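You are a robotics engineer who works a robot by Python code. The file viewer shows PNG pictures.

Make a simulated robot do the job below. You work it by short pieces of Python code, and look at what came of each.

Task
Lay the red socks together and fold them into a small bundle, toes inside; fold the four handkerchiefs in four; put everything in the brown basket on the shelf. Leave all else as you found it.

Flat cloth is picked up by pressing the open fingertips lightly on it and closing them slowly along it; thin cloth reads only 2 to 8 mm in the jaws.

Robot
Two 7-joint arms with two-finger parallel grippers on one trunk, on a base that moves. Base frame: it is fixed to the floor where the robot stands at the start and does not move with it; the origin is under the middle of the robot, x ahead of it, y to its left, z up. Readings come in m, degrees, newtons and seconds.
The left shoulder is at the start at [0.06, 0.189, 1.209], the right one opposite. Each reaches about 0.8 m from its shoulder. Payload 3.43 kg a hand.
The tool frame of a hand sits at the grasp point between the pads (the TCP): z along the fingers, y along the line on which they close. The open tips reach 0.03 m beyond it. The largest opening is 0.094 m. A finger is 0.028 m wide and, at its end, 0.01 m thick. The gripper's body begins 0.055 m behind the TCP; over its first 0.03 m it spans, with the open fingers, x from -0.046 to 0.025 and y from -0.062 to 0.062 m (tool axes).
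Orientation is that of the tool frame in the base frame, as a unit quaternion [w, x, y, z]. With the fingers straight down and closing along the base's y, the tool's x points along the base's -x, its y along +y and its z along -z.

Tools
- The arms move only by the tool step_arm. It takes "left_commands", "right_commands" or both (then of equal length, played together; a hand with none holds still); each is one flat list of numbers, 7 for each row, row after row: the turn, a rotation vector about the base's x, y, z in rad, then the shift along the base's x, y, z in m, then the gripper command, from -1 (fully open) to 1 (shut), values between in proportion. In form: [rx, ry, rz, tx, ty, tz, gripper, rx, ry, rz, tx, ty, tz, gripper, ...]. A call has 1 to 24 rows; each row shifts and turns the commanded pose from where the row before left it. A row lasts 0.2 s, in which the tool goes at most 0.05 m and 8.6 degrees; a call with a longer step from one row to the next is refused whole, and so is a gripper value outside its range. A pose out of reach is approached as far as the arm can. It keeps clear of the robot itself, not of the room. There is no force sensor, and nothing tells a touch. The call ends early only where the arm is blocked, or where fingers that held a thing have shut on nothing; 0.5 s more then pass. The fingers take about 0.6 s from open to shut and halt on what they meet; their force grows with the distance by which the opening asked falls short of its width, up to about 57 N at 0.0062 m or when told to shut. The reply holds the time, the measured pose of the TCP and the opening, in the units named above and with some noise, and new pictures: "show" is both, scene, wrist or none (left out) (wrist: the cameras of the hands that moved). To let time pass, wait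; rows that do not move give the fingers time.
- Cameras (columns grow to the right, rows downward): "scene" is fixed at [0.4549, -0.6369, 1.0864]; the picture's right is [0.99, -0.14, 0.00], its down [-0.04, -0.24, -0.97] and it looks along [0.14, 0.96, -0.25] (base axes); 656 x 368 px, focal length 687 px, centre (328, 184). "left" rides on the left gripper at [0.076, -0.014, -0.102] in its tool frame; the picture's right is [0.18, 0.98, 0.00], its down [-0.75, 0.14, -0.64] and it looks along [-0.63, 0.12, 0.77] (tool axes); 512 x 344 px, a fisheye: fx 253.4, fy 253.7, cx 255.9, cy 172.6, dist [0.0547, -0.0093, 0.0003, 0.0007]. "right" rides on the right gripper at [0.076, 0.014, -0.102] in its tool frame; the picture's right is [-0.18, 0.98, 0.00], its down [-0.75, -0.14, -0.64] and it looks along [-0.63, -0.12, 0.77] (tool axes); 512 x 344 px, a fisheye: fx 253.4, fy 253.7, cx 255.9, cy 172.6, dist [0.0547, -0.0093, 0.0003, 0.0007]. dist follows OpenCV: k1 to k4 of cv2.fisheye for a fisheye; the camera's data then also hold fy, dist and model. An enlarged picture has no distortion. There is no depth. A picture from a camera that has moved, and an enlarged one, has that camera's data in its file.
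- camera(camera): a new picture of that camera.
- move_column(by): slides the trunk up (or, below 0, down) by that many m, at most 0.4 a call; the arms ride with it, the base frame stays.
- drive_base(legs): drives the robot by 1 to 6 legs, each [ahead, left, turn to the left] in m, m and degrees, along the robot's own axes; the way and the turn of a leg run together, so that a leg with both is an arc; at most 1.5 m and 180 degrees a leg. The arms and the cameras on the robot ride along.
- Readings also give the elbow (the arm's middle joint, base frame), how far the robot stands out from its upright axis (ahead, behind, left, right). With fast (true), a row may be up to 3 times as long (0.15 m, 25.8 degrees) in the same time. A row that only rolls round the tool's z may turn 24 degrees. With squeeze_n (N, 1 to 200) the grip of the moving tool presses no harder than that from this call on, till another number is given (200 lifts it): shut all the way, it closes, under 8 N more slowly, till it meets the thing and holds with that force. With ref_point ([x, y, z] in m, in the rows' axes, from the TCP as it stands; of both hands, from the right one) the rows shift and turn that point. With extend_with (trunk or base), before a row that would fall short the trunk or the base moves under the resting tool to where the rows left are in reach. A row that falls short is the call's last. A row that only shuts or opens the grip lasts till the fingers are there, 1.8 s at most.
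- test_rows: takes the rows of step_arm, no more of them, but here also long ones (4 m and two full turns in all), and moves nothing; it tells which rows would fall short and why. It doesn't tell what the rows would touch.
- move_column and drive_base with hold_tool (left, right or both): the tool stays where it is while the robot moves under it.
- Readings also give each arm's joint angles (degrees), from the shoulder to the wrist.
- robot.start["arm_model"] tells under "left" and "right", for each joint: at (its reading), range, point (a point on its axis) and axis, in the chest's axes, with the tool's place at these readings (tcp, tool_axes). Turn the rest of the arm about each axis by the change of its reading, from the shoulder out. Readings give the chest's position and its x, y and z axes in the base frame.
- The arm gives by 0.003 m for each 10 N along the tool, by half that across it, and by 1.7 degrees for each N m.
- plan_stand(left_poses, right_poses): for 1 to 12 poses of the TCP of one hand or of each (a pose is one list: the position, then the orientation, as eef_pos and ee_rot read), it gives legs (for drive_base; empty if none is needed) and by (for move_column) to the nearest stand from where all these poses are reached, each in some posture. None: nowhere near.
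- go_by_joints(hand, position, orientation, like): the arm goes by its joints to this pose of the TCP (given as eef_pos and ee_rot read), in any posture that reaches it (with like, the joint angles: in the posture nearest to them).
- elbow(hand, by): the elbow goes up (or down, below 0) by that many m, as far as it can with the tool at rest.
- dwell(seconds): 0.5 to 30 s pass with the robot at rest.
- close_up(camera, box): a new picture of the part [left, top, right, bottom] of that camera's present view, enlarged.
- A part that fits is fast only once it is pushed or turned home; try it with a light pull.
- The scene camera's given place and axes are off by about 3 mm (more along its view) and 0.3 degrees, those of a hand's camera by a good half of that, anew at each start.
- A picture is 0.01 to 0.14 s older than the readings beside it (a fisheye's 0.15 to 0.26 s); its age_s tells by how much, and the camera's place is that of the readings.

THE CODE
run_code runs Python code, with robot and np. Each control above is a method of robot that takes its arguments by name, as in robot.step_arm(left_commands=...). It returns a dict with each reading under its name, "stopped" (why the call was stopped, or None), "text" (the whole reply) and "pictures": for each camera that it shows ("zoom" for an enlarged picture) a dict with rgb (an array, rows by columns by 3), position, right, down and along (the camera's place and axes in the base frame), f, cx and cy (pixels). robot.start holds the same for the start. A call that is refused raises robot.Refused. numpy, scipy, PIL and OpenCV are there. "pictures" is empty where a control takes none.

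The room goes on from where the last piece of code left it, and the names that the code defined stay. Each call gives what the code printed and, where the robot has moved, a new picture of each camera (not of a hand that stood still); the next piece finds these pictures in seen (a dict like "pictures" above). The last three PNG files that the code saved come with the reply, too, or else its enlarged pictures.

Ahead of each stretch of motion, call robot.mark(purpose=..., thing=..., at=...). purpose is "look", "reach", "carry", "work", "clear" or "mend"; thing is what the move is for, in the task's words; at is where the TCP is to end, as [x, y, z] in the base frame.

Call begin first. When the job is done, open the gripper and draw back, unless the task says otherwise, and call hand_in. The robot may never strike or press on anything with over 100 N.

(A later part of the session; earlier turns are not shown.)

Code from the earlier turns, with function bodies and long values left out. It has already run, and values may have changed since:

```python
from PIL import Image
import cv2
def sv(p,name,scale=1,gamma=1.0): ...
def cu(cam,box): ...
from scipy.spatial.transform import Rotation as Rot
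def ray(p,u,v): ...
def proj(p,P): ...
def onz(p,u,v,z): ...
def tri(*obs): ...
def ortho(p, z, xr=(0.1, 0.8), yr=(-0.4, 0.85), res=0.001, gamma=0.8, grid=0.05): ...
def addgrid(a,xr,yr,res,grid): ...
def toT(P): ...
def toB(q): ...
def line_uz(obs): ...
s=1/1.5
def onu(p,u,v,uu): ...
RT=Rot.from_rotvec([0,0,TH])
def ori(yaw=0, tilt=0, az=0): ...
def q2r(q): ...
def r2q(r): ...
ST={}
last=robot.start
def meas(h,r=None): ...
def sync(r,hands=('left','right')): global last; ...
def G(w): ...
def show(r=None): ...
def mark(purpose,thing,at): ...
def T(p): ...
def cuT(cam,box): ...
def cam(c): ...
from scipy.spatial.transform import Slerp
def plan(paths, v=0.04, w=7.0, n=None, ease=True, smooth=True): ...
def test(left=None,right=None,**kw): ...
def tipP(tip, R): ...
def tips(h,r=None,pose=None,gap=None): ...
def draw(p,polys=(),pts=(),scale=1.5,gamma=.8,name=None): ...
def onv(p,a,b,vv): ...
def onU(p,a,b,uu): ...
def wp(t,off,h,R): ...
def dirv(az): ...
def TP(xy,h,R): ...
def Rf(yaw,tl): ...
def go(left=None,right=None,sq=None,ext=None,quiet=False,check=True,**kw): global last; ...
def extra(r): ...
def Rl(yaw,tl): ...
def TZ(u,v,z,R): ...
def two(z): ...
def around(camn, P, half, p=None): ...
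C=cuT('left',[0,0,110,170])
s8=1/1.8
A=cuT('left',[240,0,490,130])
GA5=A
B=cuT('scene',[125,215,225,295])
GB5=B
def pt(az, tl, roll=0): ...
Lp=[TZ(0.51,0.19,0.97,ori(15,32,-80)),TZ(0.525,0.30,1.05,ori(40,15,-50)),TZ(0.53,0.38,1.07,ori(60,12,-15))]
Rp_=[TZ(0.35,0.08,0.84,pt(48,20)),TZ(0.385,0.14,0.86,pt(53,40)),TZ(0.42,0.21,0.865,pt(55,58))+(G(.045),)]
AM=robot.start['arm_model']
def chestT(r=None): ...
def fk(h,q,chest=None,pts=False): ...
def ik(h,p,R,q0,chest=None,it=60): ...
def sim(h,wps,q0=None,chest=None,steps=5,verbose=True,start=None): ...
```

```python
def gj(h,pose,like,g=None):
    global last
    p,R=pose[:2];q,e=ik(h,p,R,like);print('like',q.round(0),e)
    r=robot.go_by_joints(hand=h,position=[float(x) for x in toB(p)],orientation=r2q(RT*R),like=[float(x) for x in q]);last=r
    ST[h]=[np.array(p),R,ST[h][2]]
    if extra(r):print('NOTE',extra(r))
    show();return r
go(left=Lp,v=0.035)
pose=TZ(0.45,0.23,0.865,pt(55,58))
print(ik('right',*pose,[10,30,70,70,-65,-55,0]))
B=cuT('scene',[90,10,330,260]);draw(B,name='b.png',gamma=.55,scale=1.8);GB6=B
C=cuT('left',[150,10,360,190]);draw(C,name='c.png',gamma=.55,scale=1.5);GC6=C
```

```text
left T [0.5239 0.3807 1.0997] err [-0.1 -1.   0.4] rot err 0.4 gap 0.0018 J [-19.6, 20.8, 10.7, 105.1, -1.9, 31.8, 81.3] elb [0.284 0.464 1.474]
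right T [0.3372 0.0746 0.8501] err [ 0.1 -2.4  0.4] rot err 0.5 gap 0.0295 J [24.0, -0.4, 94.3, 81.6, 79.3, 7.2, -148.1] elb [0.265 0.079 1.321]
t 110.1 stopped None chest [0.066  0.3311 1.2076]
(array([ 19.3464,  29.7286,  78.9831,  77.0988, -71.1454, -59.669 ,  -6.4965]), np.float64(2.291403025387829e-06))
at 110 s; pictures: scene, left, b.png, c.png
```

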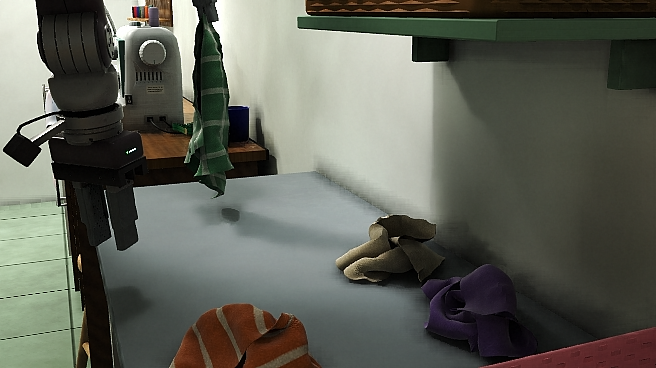

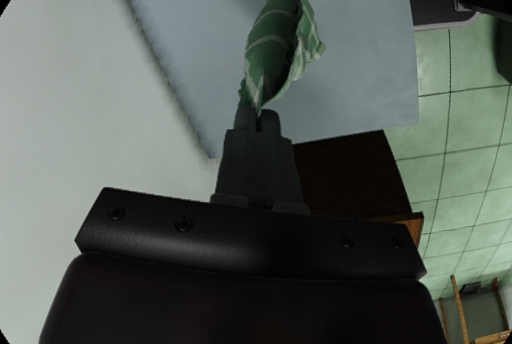

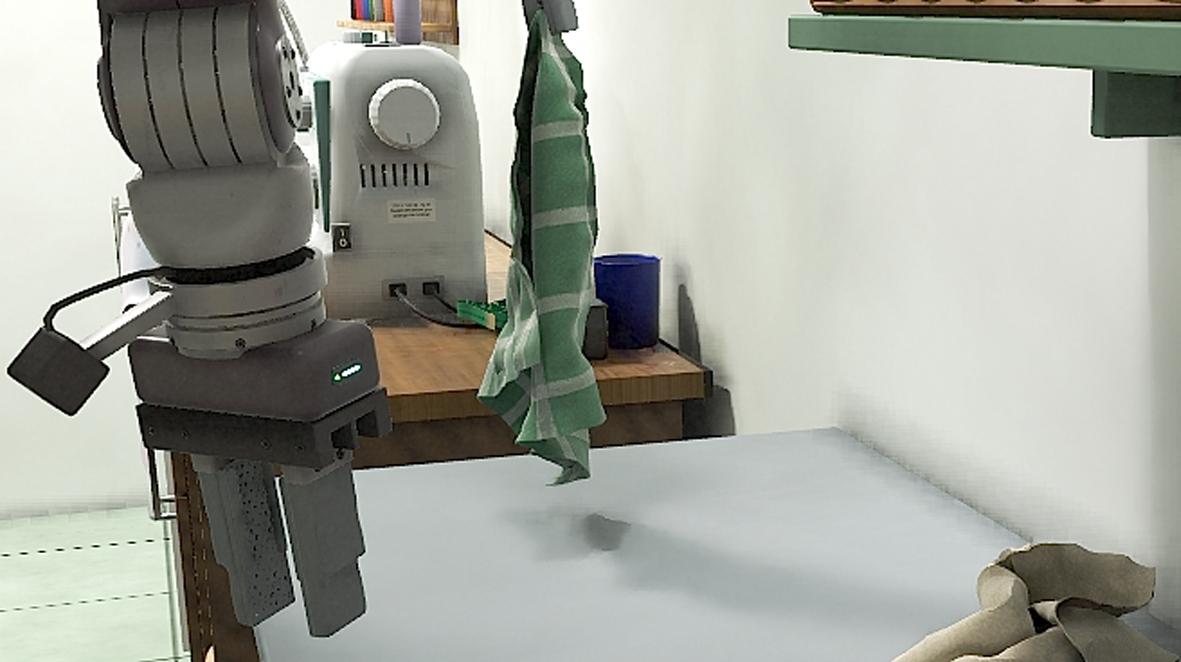

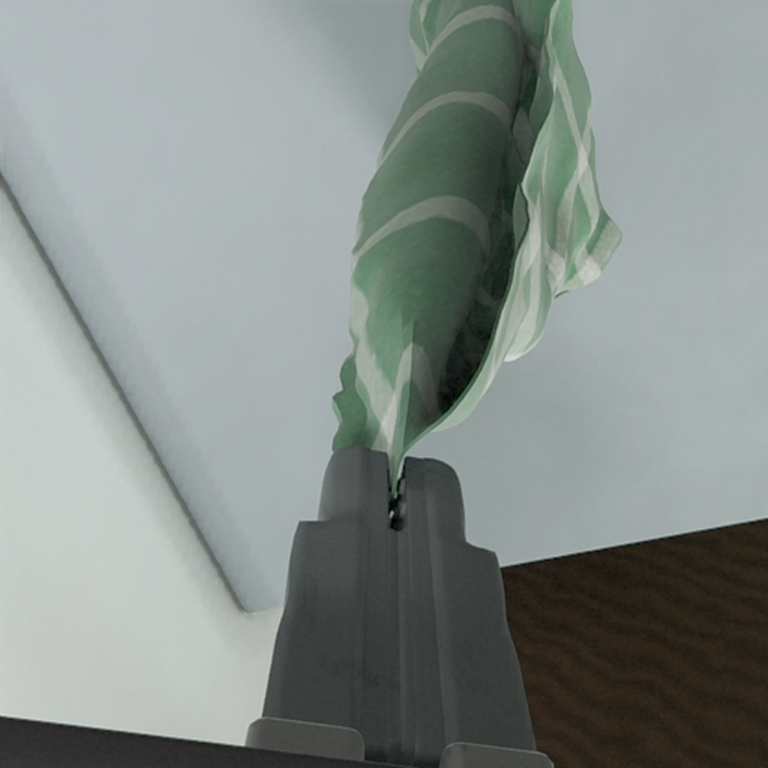

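```python
def jpath(h,q1,q0=None):
    q0=np.array(q0 if q0 is not None else last[h+'_joint angles'])
    for a in np.linspace(0,1,7):
        p,R=fk(h,q0+(q1-q0)*a);print('%.2f'%a,'tip',(p+R.apply([0,0,.03])).round(3),'cam',(p+R.apply([.09,0,-.1])).round(3))
pose=TZ(0.455,0.235,0.86,pt(55,62))
q1,e=ik('right',*pose,[19,30,79,77,-71,-60,-6]);jpath('right',q1)
mark('reach','green handkerchief second corner',[0.50,0.35,0.87])
gj('right',pose,q1)
A=cuT('right',[130,10,380,200]);draw(A,name='a.png',gamma=.55,scale=1.7);GA6=A
B=cuT('scene',[150,100,270,215]);draw(B,name='b.png',gamma=.55,scale=1.8);GB6=B
```

```text
0.00 tip [0.339 0.077 0.822] cam [0.263 0.002 0.938]
0.17 tip [0.335 0.034 0.81 ] cam [ 0.266 -0.02   0.941]
0.33 tip [0.371 0.004 0.806] cam [ 0.287 -0.034  0.935]
0.50 tip [0.427 0.011 0.808] cam [ 0.32  -0.034  0.915]
0.67 tip [0.476 0.064 0.816] cam [ 0.355 -0.01   0.886]
0.83 tip [0.49  0.148 0.832] cam [0.377 0.04  0.857]
1.00 tip [0.455 0.235 0.86 ] cam [0.365 0.106 0.842]
like [ 20.  35.  79.  73. -72. -64.  -7.] 4.339407306492165e-06
left T [0.5238 0.3803 1.0995] err [-0.2 -1.3  0.2] rot err 0.4 gap 0.0018 J [-19.7, 21.2, 9.1, 106.0, -2.0, 31.9, 81.3] elb [0.282 0.463 1.473]
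right T [0.4404 0.2131 0.8739] err [ 0.6 -0.2 -0.2] rot err 0.1 gap 0.0295 J [20.0, 34.8, 77.6, 74.7, -71.7, -64.1, -7.6] elb [0.335 0.066 1.244]
t 113.5 stopped None chest [0.0663 0.3309 1.2055]
at 114 s; pictures: scene, right, a.png, b.png
```

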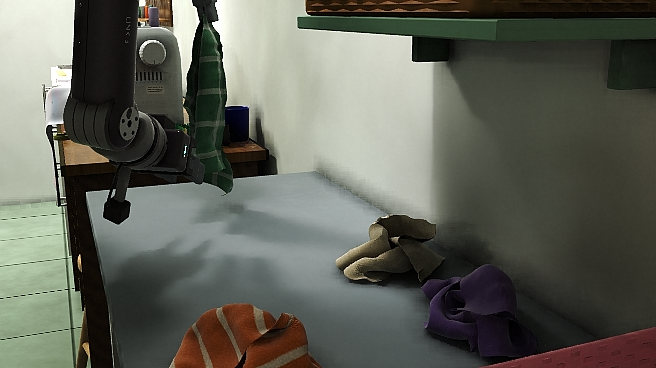

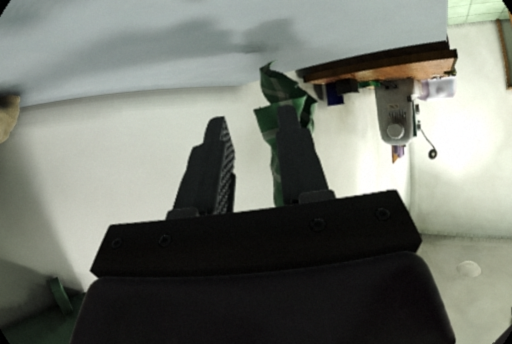

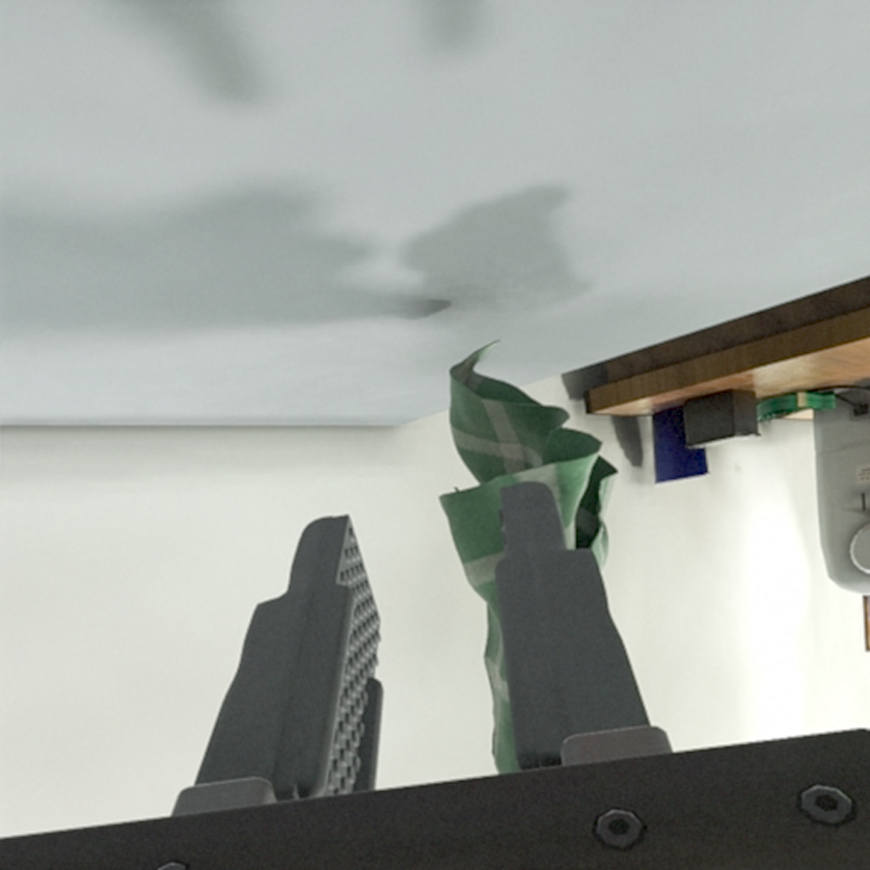

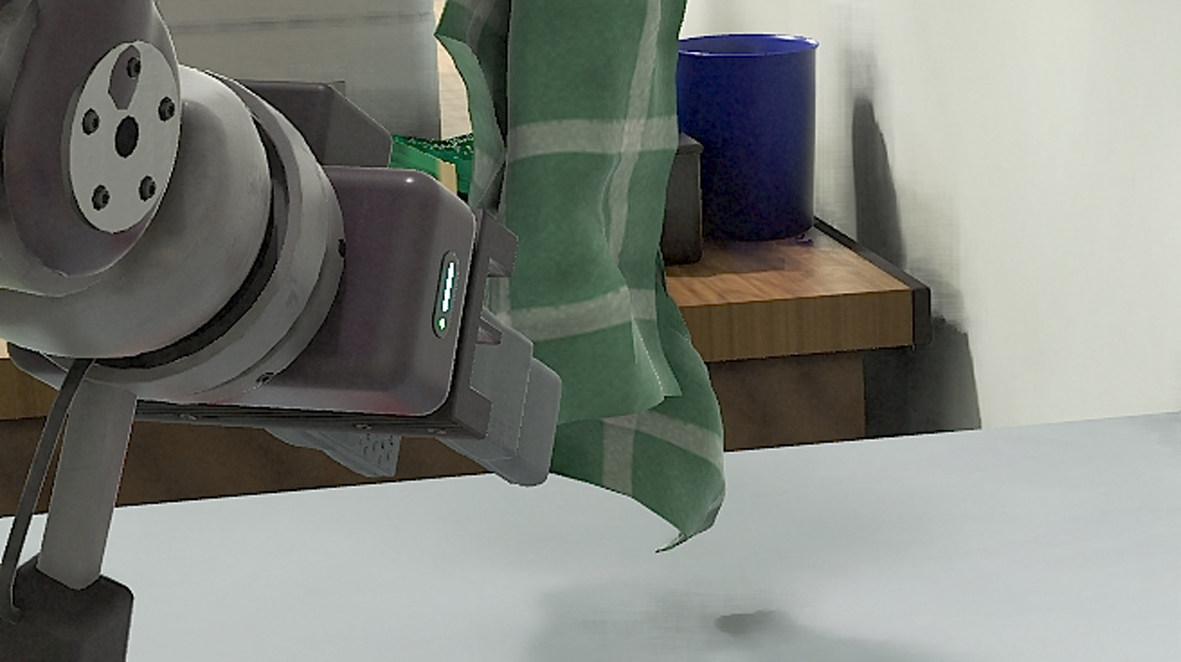

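```python
import time
for i in range(3):
    r=robot.camera(camera='scene');a=r['pictures']['scene']['rgb'][10:210,170:250].astype(int)
    if i: print(np.abs(a-a0).mean(),(np.abs(a-a0).max(-1)>40).sum())
    a0=a;time.sleep(0.5)
A=cuT('right',[225,45,345,165]);draw(A,name='a.png',gamma=.55,scale=1.7);GA6=A
B=cuT('scene',[110,15,310,215]);draw(B,name='b.png',gamma=.55,scale=2.2);GB6=B
C=cuT('left',[190,0,350,130]);draw(C,name='c.png',gamma=.55,scale=1.7);GC6=C
```

```text
0.8507708333333334 0
0.8564791666666667 0
at 114 s; pictures: a.png, b.png, c.png
```

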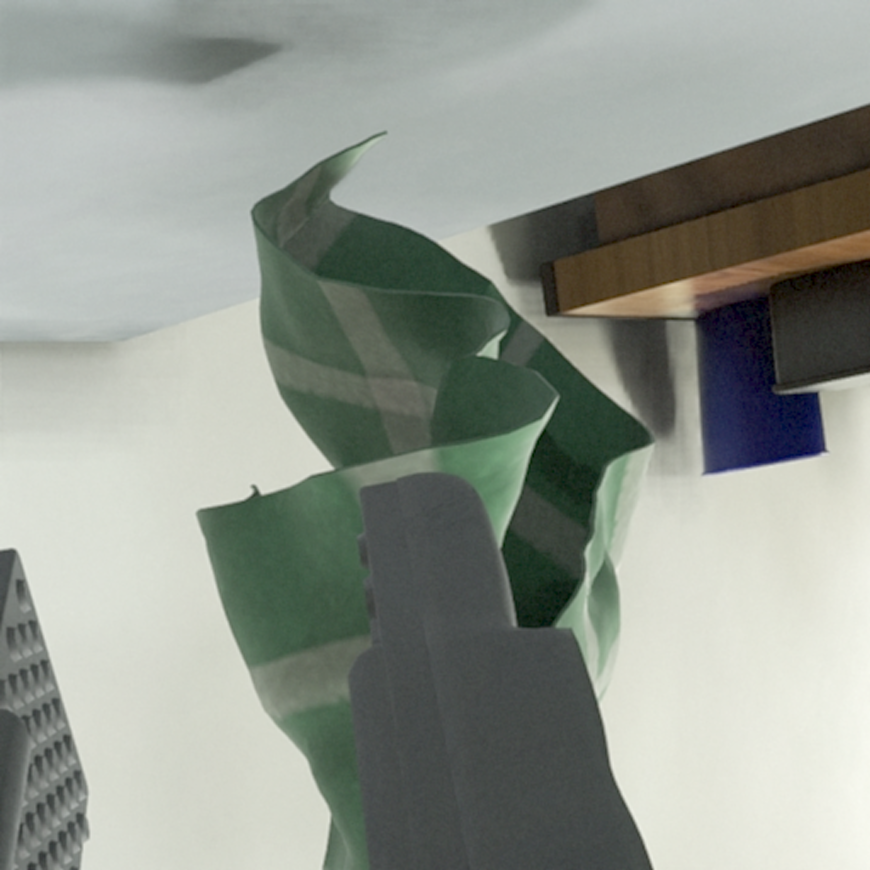

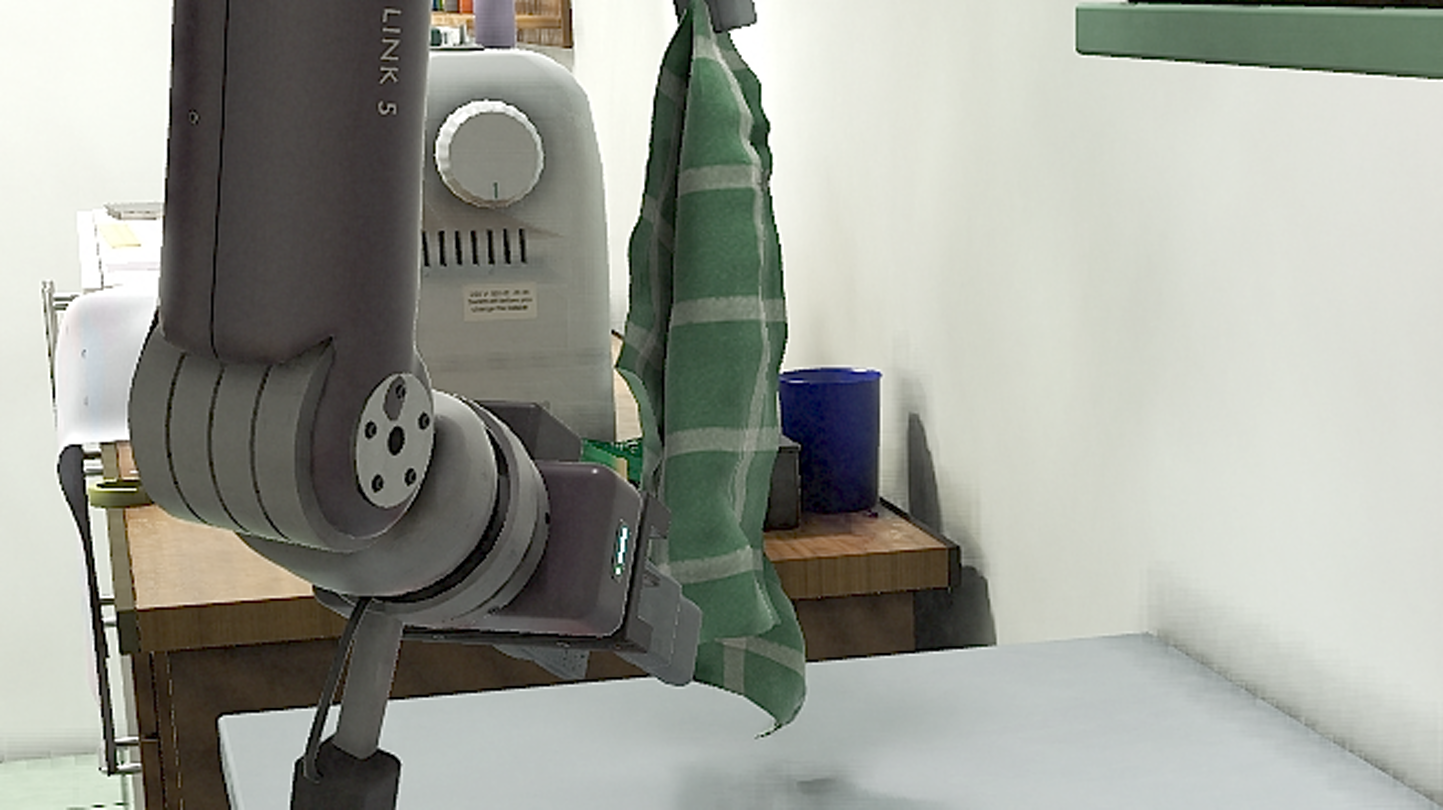

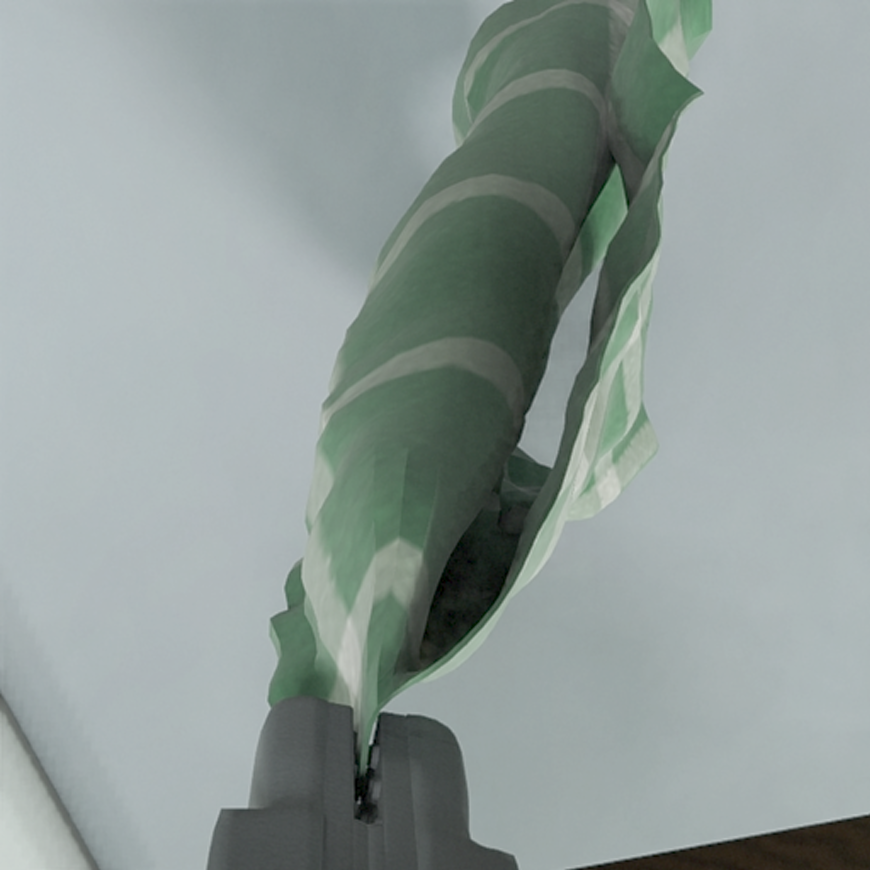

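```python
go(right=[(None,None,-1)],n=[1],ease=False,quiet=True)
r=robot.dwell(seconds=1.5);last=r
A=cuT('right',[215,50,365,210]);draw(A,name='a.png',gamma=.55,scale=1.7);GA6=A
B=cuT('scene',[150,90,260,210]);draw(B,name='b.png',gamma=.55,scale=1.8);GB6=B
C=cuT('left',[160,0,400,130]);draw(C,name='c.png',gamma=.55,scale=1.9);GC6=C
```

```text
at 116 s; pictures: scene, right, a.png, b.png, c.png
```

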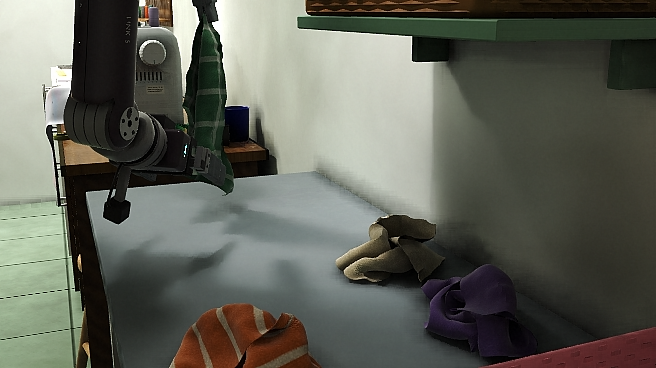

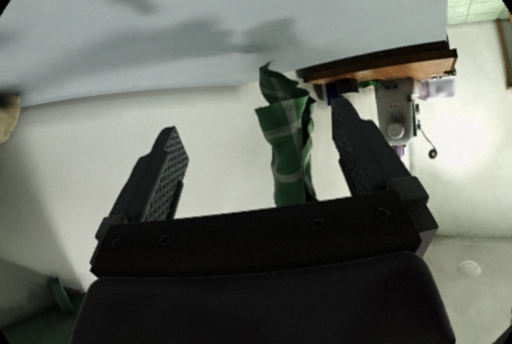

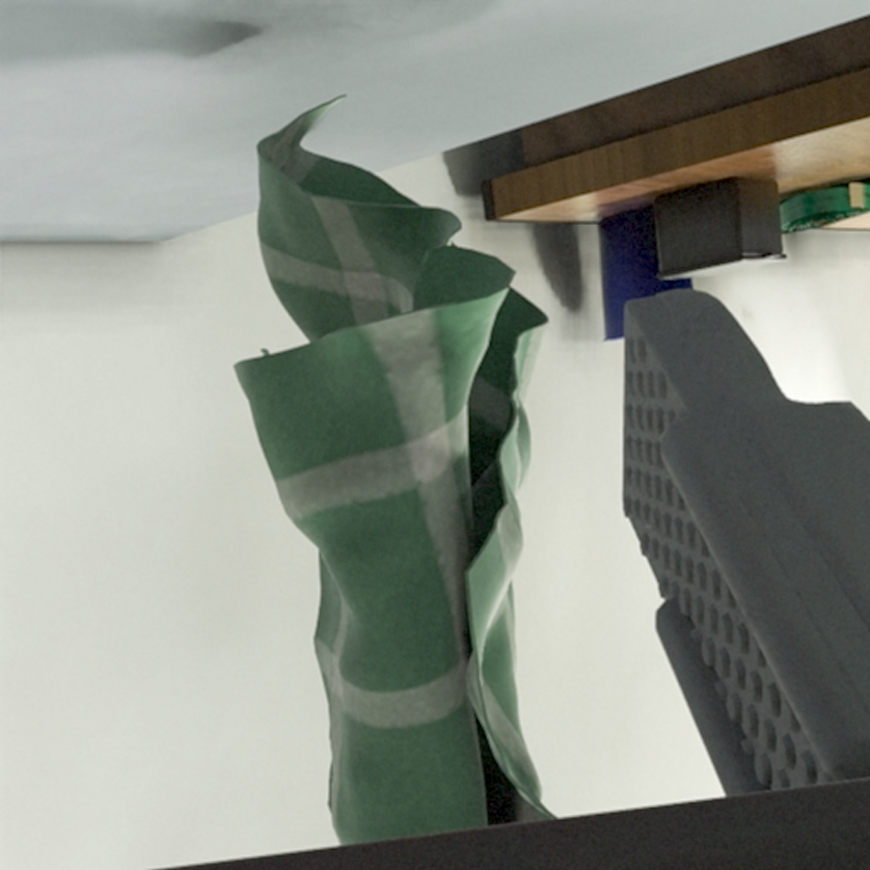

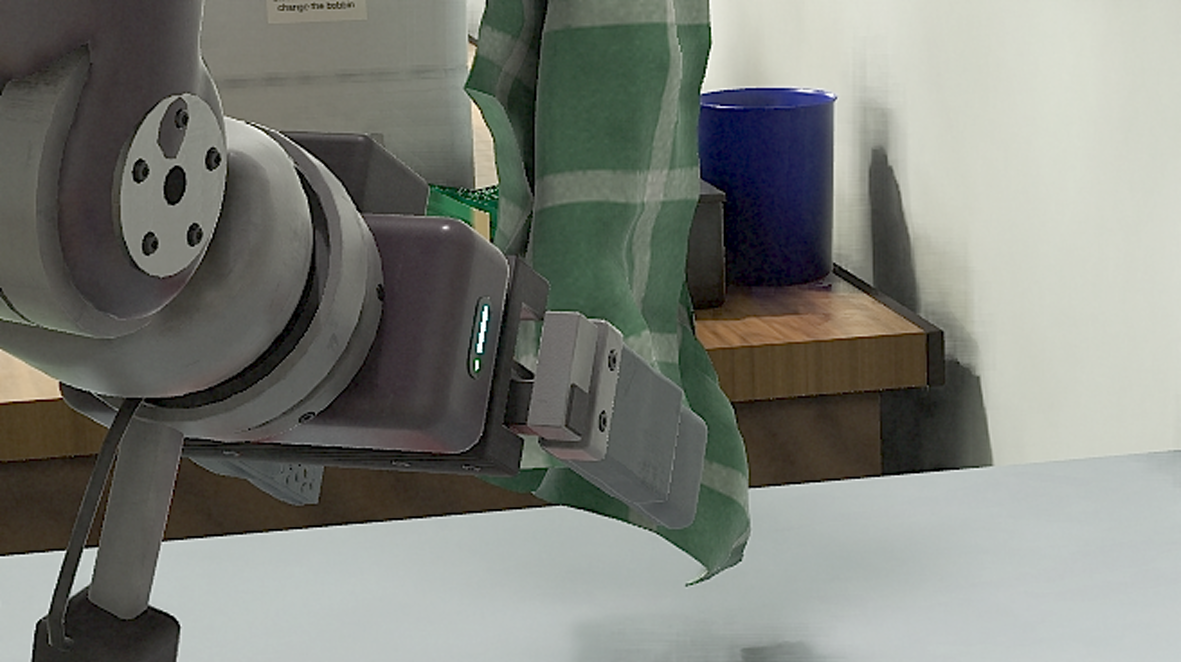

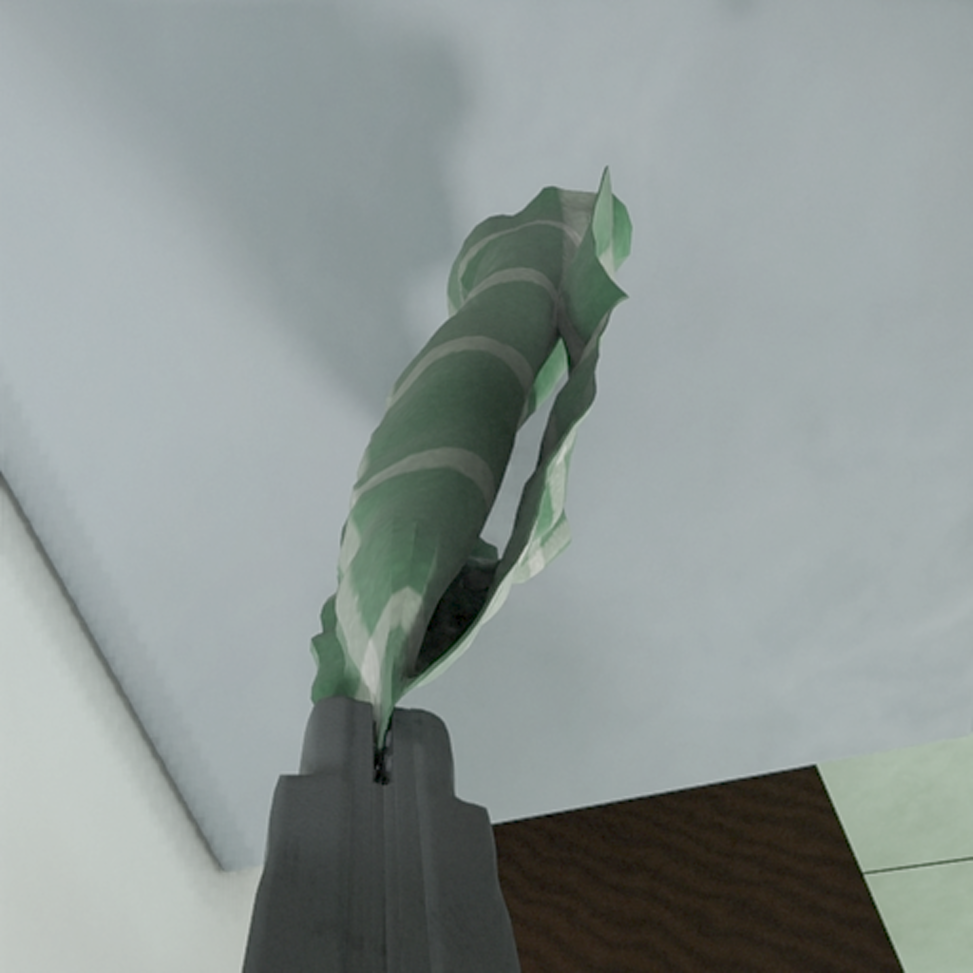

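```python
def tr(*o): 
    X,e=tri(*[(p,a/sc,b/sc) for p,sc,a,b in o]);return X,e
print('C1?',tr((GA6,1.7,468,572),(GC6,1.9,607,167)))
print('kink',tr((GA6,1.7,555,818),(GC6,1.9,627,296),(GB6,1.8,467,90)))
print('bulge',tr((GA6,1.7,548,320),(GC6,1.9,570,545)))
print('bottom',tr((GA6,1.7,345,96),(GB6,1.8,687,586)))
print('cone tip',tr((GA6,1.7,515,272),(GC6,1.9,632,225)),tr((GA6,1.7,235,365),(GC6,1.9,448,280)))
def epi(p,sc,a,b,q,qs,name,rng=(0.05,0.6),img=None):
    o,d=ray(p,a/sc,b/sc);P=o+np.linspace(*rng,60)[:,None]*d
    im=img if img is not None else draw(q,scale=qs,gamma=.55)
    cv2.polylines(im,[np.round(proj(q,P)*qs*16).astype(np.int32)],False,(255,60,60),1,cv2.LINE_AA,4)
    if name:Image.fromarray(im).save(name)
    return im
A=cuT('right',[275,95,335,195]);GA7=A;epi(GC6,1.9,607,167,GA7,1.8,'a.png',rng=(.15,.5))
```

```text
C1? (array([0.4715, 0.307 , 0.8871]), [0.0024, 0.0024])
kink (array([0.4729, 0.3328, 0.9433]), [0.0013, 0.001, 0.0005])
bulge (array([0.5029, 0.4149, 0.8424]), [0.0022, 0.0022])
bottom (array([0.5455, 0.4069, 0.7763]), [0.0009, 0.0009])
cone tip (array([0.4646, 0.3231, 0.837 ]), [0.0032, 0.0032]) (array([0.5263, 0.3174, 0.8432]), [0.0029, 0.0029])
at 116 s; pictures: a.png
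```

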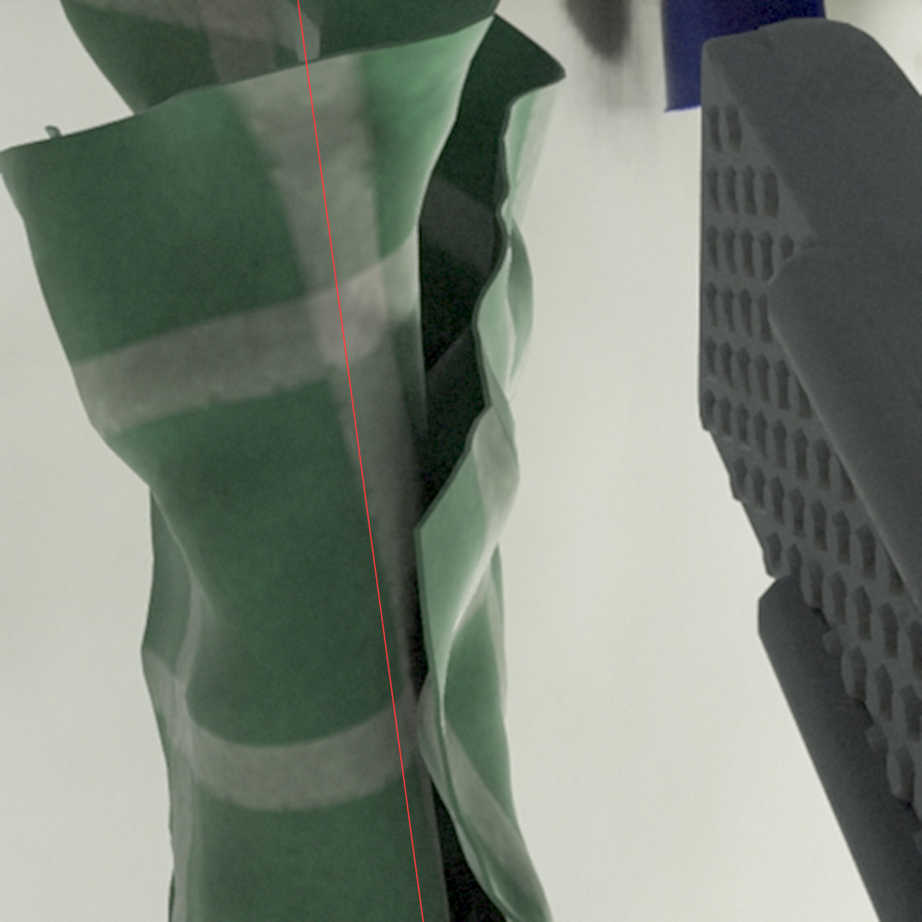

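```python
def axis(R):return R.apply([0,0,1.])
def upv(R):return R.apply([-1.,0,0])
C1=np.array([0.4715,0.307,0.887]);Rm=pt(70,68)
tip=C1+0.007*upv(Rm)
go(right=[(tipP(tip-0.05*axis(Rm),Rm),Rm,G(.035)),(tipP(tip-0.02*axis(Rm),Rm),Rm,G(.026))],v=0.025)
A=cuT('right',[190,50,330,200]);draw(A,pts=[C1],name='a.png',gamma=.55,scale=1.7);GA6=A
C=cuT('left',[220,0,400,100]);draw(C,tips('right'),pts=[C1],name='c.png',gamma=.55,scale=1.9);GC6=C
```

```text
left T [0.5237 0.3803 1.0998] err [-0.3 -1.3  0.5] rot err 0.4 gap 0.0018 J [-19.7, 21.2, 9.1, 106.0, -2.0, 31.9, 81.3] elb [0.282 0.463 1.474]
right T [0.457  0.2657 0.9127] err [ 0.5 -0.2  0.5] rot err 0.1 gap 0.0535 J [11.5, 35.0, 70.4, 74.0, -82.0, -67.9, 0.5] elb [0.354 0.095 1.261]
t 118.1 stopped None chest [0.0663 0.3309 1.2056]
at 118 s; pictures: scene, right, a.png, c.png
```

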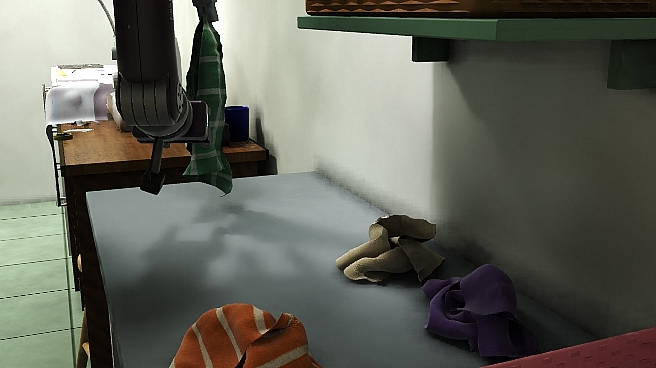

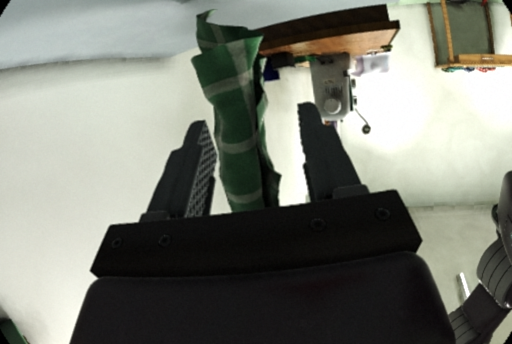

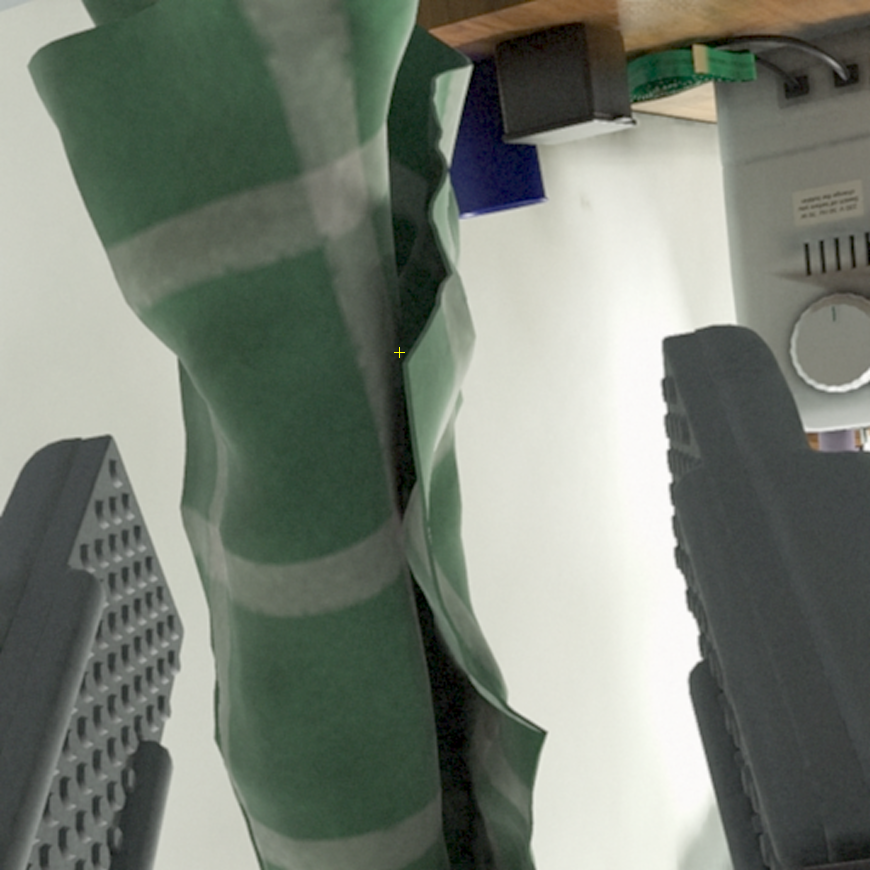

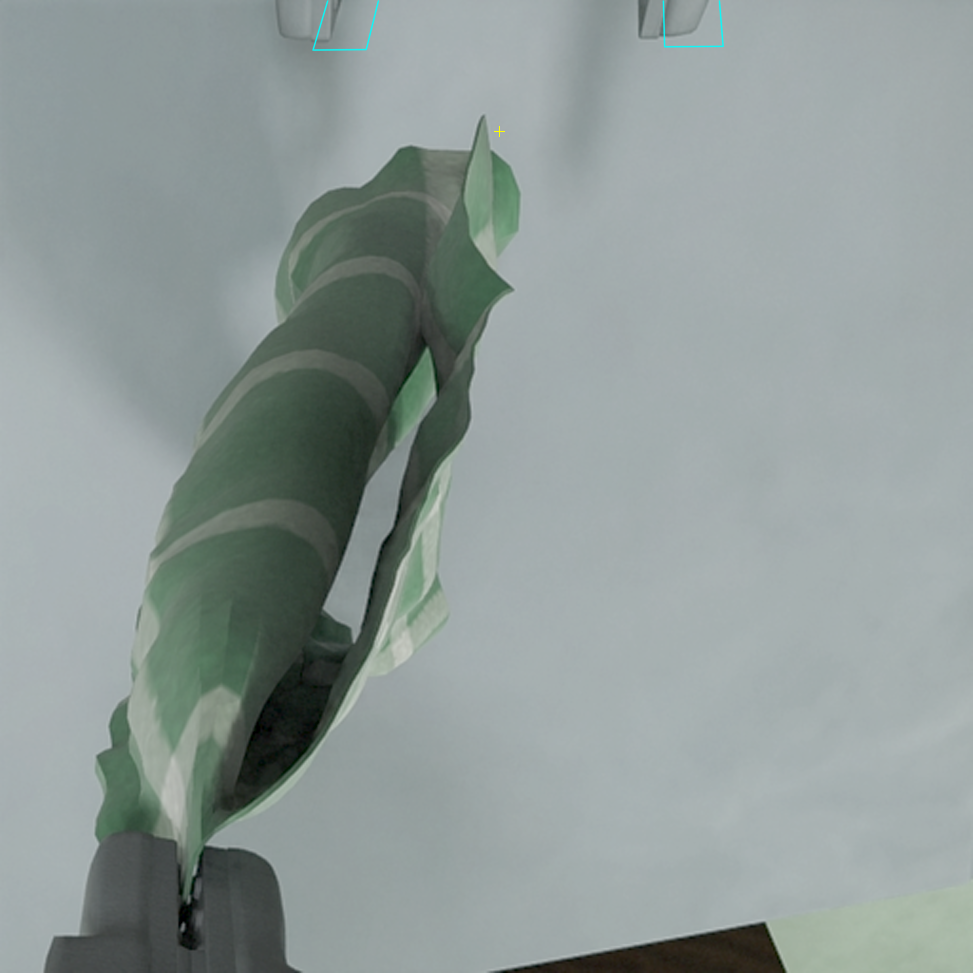

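```python
tip=C1+0.007*upv(Rm)+Rm.apply([0,0.003,0])
go(right=[(tipP(tip+0.021*axis(Rm),Rm),Rm,G(.022))],v=0.012)
A=cuT('right',[190,60,330,200]);draw(A,name='a.png',gamma=.55,scale=1.5)
go(right=[(None,None,1)],n=[1],ease=False)
A=cuT('right',[190,60,330,200]);draw(A,name='b.png',gamma=.55,scale=1.5)
C=cuT('left',[220,0,400,100]);draw(C,name='c.png',gamma=.55,scale=1.5)
```

```text
left T [0.5239 0.3806 1.0997] err [-0.1 -1.1  0.4] rot err 0.3 gap 0.0018 J [-19.7, 21.2, 9.1, 106.1, -2.0, 31.9, 81.3] elb [0.282 0.463 1.474]
right T [0.4676 0.3025 0.897 ] err [ 0.9 -0.2  0.1] rot err 0.2 gap 0.0225 J [3.7, 39.2, 69.8, 70.1, -74.3, -67.7, 0.8] elb [0.362 0.126 1.245]
t 120.6 stopped None chest [0.0665 0.3311 1.2056]
left T [0.524  0.3804 1.0997] err [-0.  -1.2  0.4] rot err 0.4 gap 0.0018 J [-19.7, 21.2, 9.1, 106.0, -2.0, 31.9, 81.3] elb [0.282 0.463 1.474]
right T [0.4677 0.3026 0.8967] err [ 0.9 -0.1 -0.2] rot err 0.3 gap 0.0018 J [3.6, 39.3, 69.7, 70.1, -74.4, -67.7, 1.1] elb [0.363 0.127 1.244]
t 122.4 stopped None chest [0.0666 0.3311 1.2056]
at 123 s; pictures: scene, right, a.png, b.png, c.png
```

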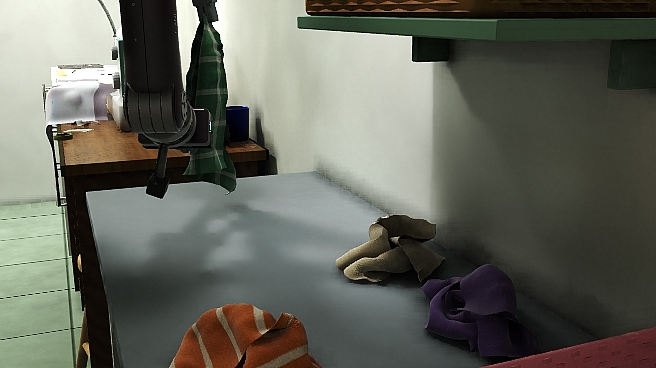

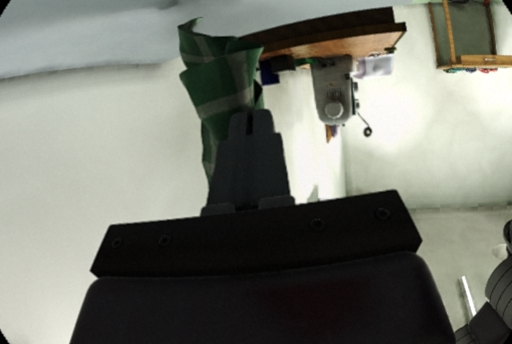

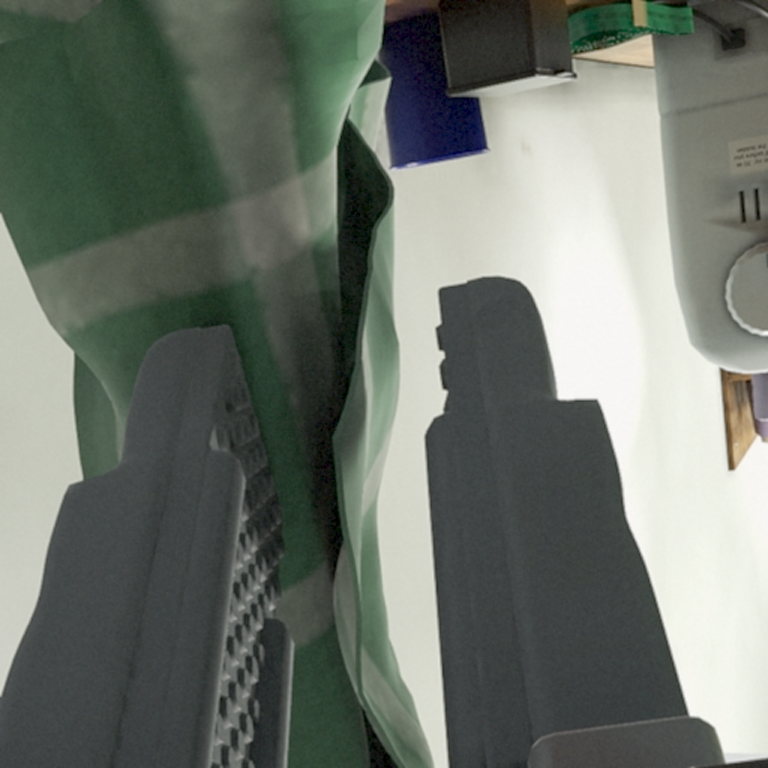

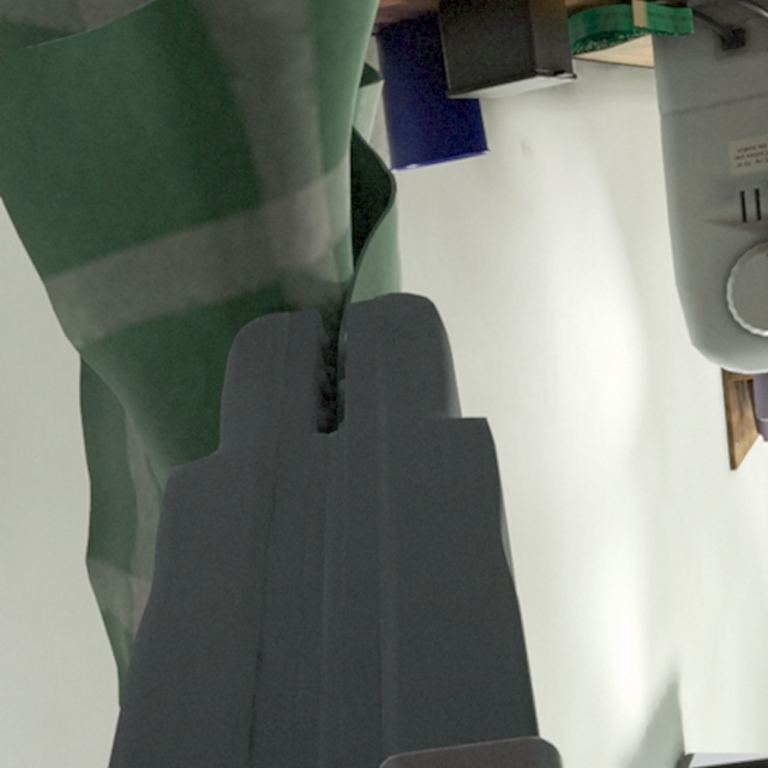

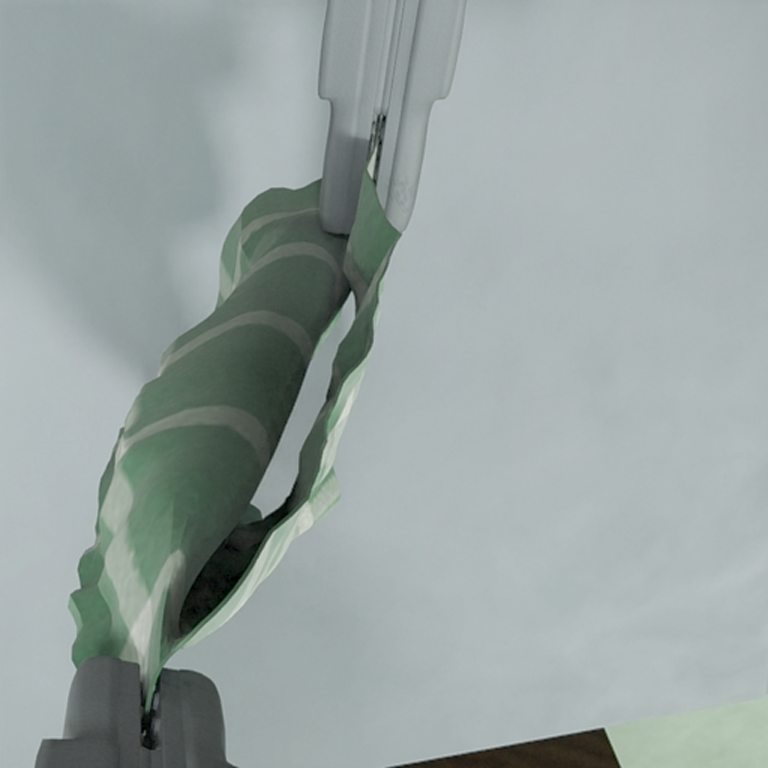

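```python
RH=ori(90,30,0)
Lp=[TZ(0.50,0.41,1.06,ori(72,20,-5)),TZ(0.45,0.435,1.04,ori(85,27,0)),TZ(0.43,0.445,1.02,RH)]
Rp_=[TZ(0.465,0.29,0.93,ori(78,52,52)),TZ(0.44,0.255,0.985,ori(86,38,25)),TZ(0.43,0.247,1.02,RH)]
for a,b in zip(Lp,Rp_):print(np.linalg.norm(a[0]+.03*axis(a[1])-b[0]-.03*axis(b[1])))
sim('left',Lp);sim('right',Rp_)
mark('work','spread the green handkerchief',Rp_[-1][0])
go(left=Lp,right=Rp_,v=0.03)
A=cuT('right',[100,0,400,200]);draw(A,name='a.png',gamma=.55,scale=1.5)
B=cuT('scene',[70,30,300,230]);draw(B,name='b.png',gamma=.55,scale=1.6)
C=cuT('left',[100,0,420,200]);draw(C,name='c.png',gamma=.55,scale=1.5)
```

```text
0.18034688796871434
0.18848076824970764
0.198
left [0.49  0.411 1.088] q [-19.  11.  16. 119. -19.  15. 109.] err 0.0001 wrist [0.42  0.417 1.281] elb [0.252 0.475 1.487]
left [0.436 0.435 1.067] q [-21. -18.  53. 115. -66.  10. 170.] err 0.0002 wrist [0.343 0.435 1.249] elb [0.191 0.494 1.467]
left [0.415 0.445 1.046] q [-19. -18.  54. 117. -66.   8. 172.] err 0.0303 wrist [0.34  0.446 1.242] elb [0.193 0.496 1.466]
right [0.45  0.271 0.948] q [ -1.   6.  79.  92. -53. -50. -23.] err 0.0000 wrist [0.351 0.144 1.075] elb [0.301 0.143 1.343]
right [0.423 0.247 1.009] q [-16. -17.  70. 115. -13. -26. -56.] err 0.0000 wrist [0.309 0.194 1.17 ] elb [0.22  0.169 1.427]
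right [0.415 0.247 1.046] q [ -29.   -2.   36.  131.   51.  -18. -113.] err 0.0001 wrist [0.312 0.247 1.224] elb [0.223 0.197 1.476]
Traceback (most recent call last):
  File "code62", line 8, in <module>
    go(left=Lp,right=Rp_,v=0.03)
    ~~^^^^^^^^^^^^^^^^^^^^^^^^^^
  File "code30", line 12, in go
    raise RuntimeError('not moved: '+t['text'])
RuntimeError: not moved: left hand would fall short: row 10, 11, 12 (row 10: joint 2, 7 at its end (1 is at the shoulder); short by 0.013 m and 2.0 degrees; another posture of the arm reaches the last pose; with extend_with the robot looks for a place from which the rows are in reach)
at 123 s; pictures: scene
```

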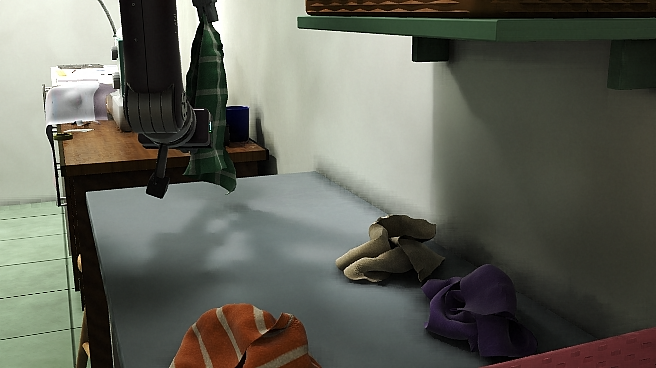

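```python
def shoulder(h):
    cp,cR=chestT();return cp+cR.apply(AM[h]['point'][1])
def frame(z,x):
    z=np.array(z,float);z/=np.linalg.norm(z);x=np.array(x,float);x=x-(x@z)*z;x/=np.linalg.norm(x)
    return Rot.from_matrix(np.stack([x,np.cross(z,x),z],1))
def zdir(az,tl):a,t=np.radians([az,tl]);return np.array([np.sin(t)*np.cos(a),np.sin(t)*np.sin(a),-np.cos(t)])
def azarm(h,u,v):sh=shoulder(h);return np.degrees(np.arctan2(v-sh[1],u-sh[0]))
def HP(h,u,v,z,tl,xaz=-90,daz=0):
    R=frame(zdir(azarm(h,u,v)+daz,tl),[*dirv(xaz),0]);return TZ(u,v,z,R)
Lp=[HP('left',0.50,0.41,1.06,18,-108),HP('left',0.46,0.435,1.04,25,-95),HP('left',0.44,0.445,1.02,30)]
Rp_=[TZ(0.465,0.29,0.93,ori(78,52,52)),HP('right',0.45,0.255,0.985,38,-94,10),HP('right',0.44,0.247,1.02,30)]
sim('left',Lp);sim('right',Rp_)
go(left=Lp,right=Rp_,v=0.03)
A=cuT('right',[100,0,400,200]);draw(A,name='a.png',gamma=.55,scale=1.5)
B=cuT('scene',[70,30,300,230]);draw(B,name='b.png',gamma=.55,scale=1.6)
C=cuT('left',[100,0,420,200]);draw(C,name='c.png',gamma=.55,scale=1.5)
```

```text
left [0.491 0.413 1.089] q [-16.  13.  14. 119.   0.  16.  88.] err 0.0002 wrist [0.43  0.43  1.284] elb [0.256 0.481 1.487]
left [0.448 0.438 1.067] q [-14.   3.  24. 131.   1.  -3.  98.] err 0.0002 wrist [0.364 0.459 1.253] elb [0.234 0.492 1.49 ]
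left [0.425 0.448 1.046] q [-13.   2.  30. 137.  -0. -18. 102.] err 0.0000 wrist [0.326 0.472 1.223] elb [0.24  0.492 1.481]
right [0.45  0.271 0.948] q [ -1.   6.  79.  92. -53. -50. -23.] err 0.0000 wrist [0.351 0.144 1.075] elb [0.301 0.143 1.343]
right [0.434 0.246 1.009] q [-12. -17.  71. 111. -26. -24. -52.] err 0.0000 wrist [0.324 0.185 1.17 ] elb [0.223 0.163 1.423]
right [0.426 0.242 1.046] q [-19. -18.  57. 118.  -0.  -7. -74.] err 0.0002 wrist [0.329 0.21  1.224] elb [0.198 0.166 1.459]
left T [0.4244 0.4471 1.0464] err [-1.  -1.4  0.4] rot err 0.2 gap 0.0018 J [-13.8, -0.8, 33.6, 134.7, 1.4, -17.5, 100.9] elb [0.235 0.493 1.481]
right T [0.4263 0.2421 1.0464] err [ 0.5 -0.2  0.4] rot err 0.1 gap 0.0018 J [-18.3, -17.3, 56.3, 118.7, -1.9, -7.9, -72.3] elb [0.2   0.167 1.461]
t 125.2 stopped None chest [0.0655 0.3316 1.2077]
at 126 s; pictures: scene, right, left, a.png, b.png, c.png
```

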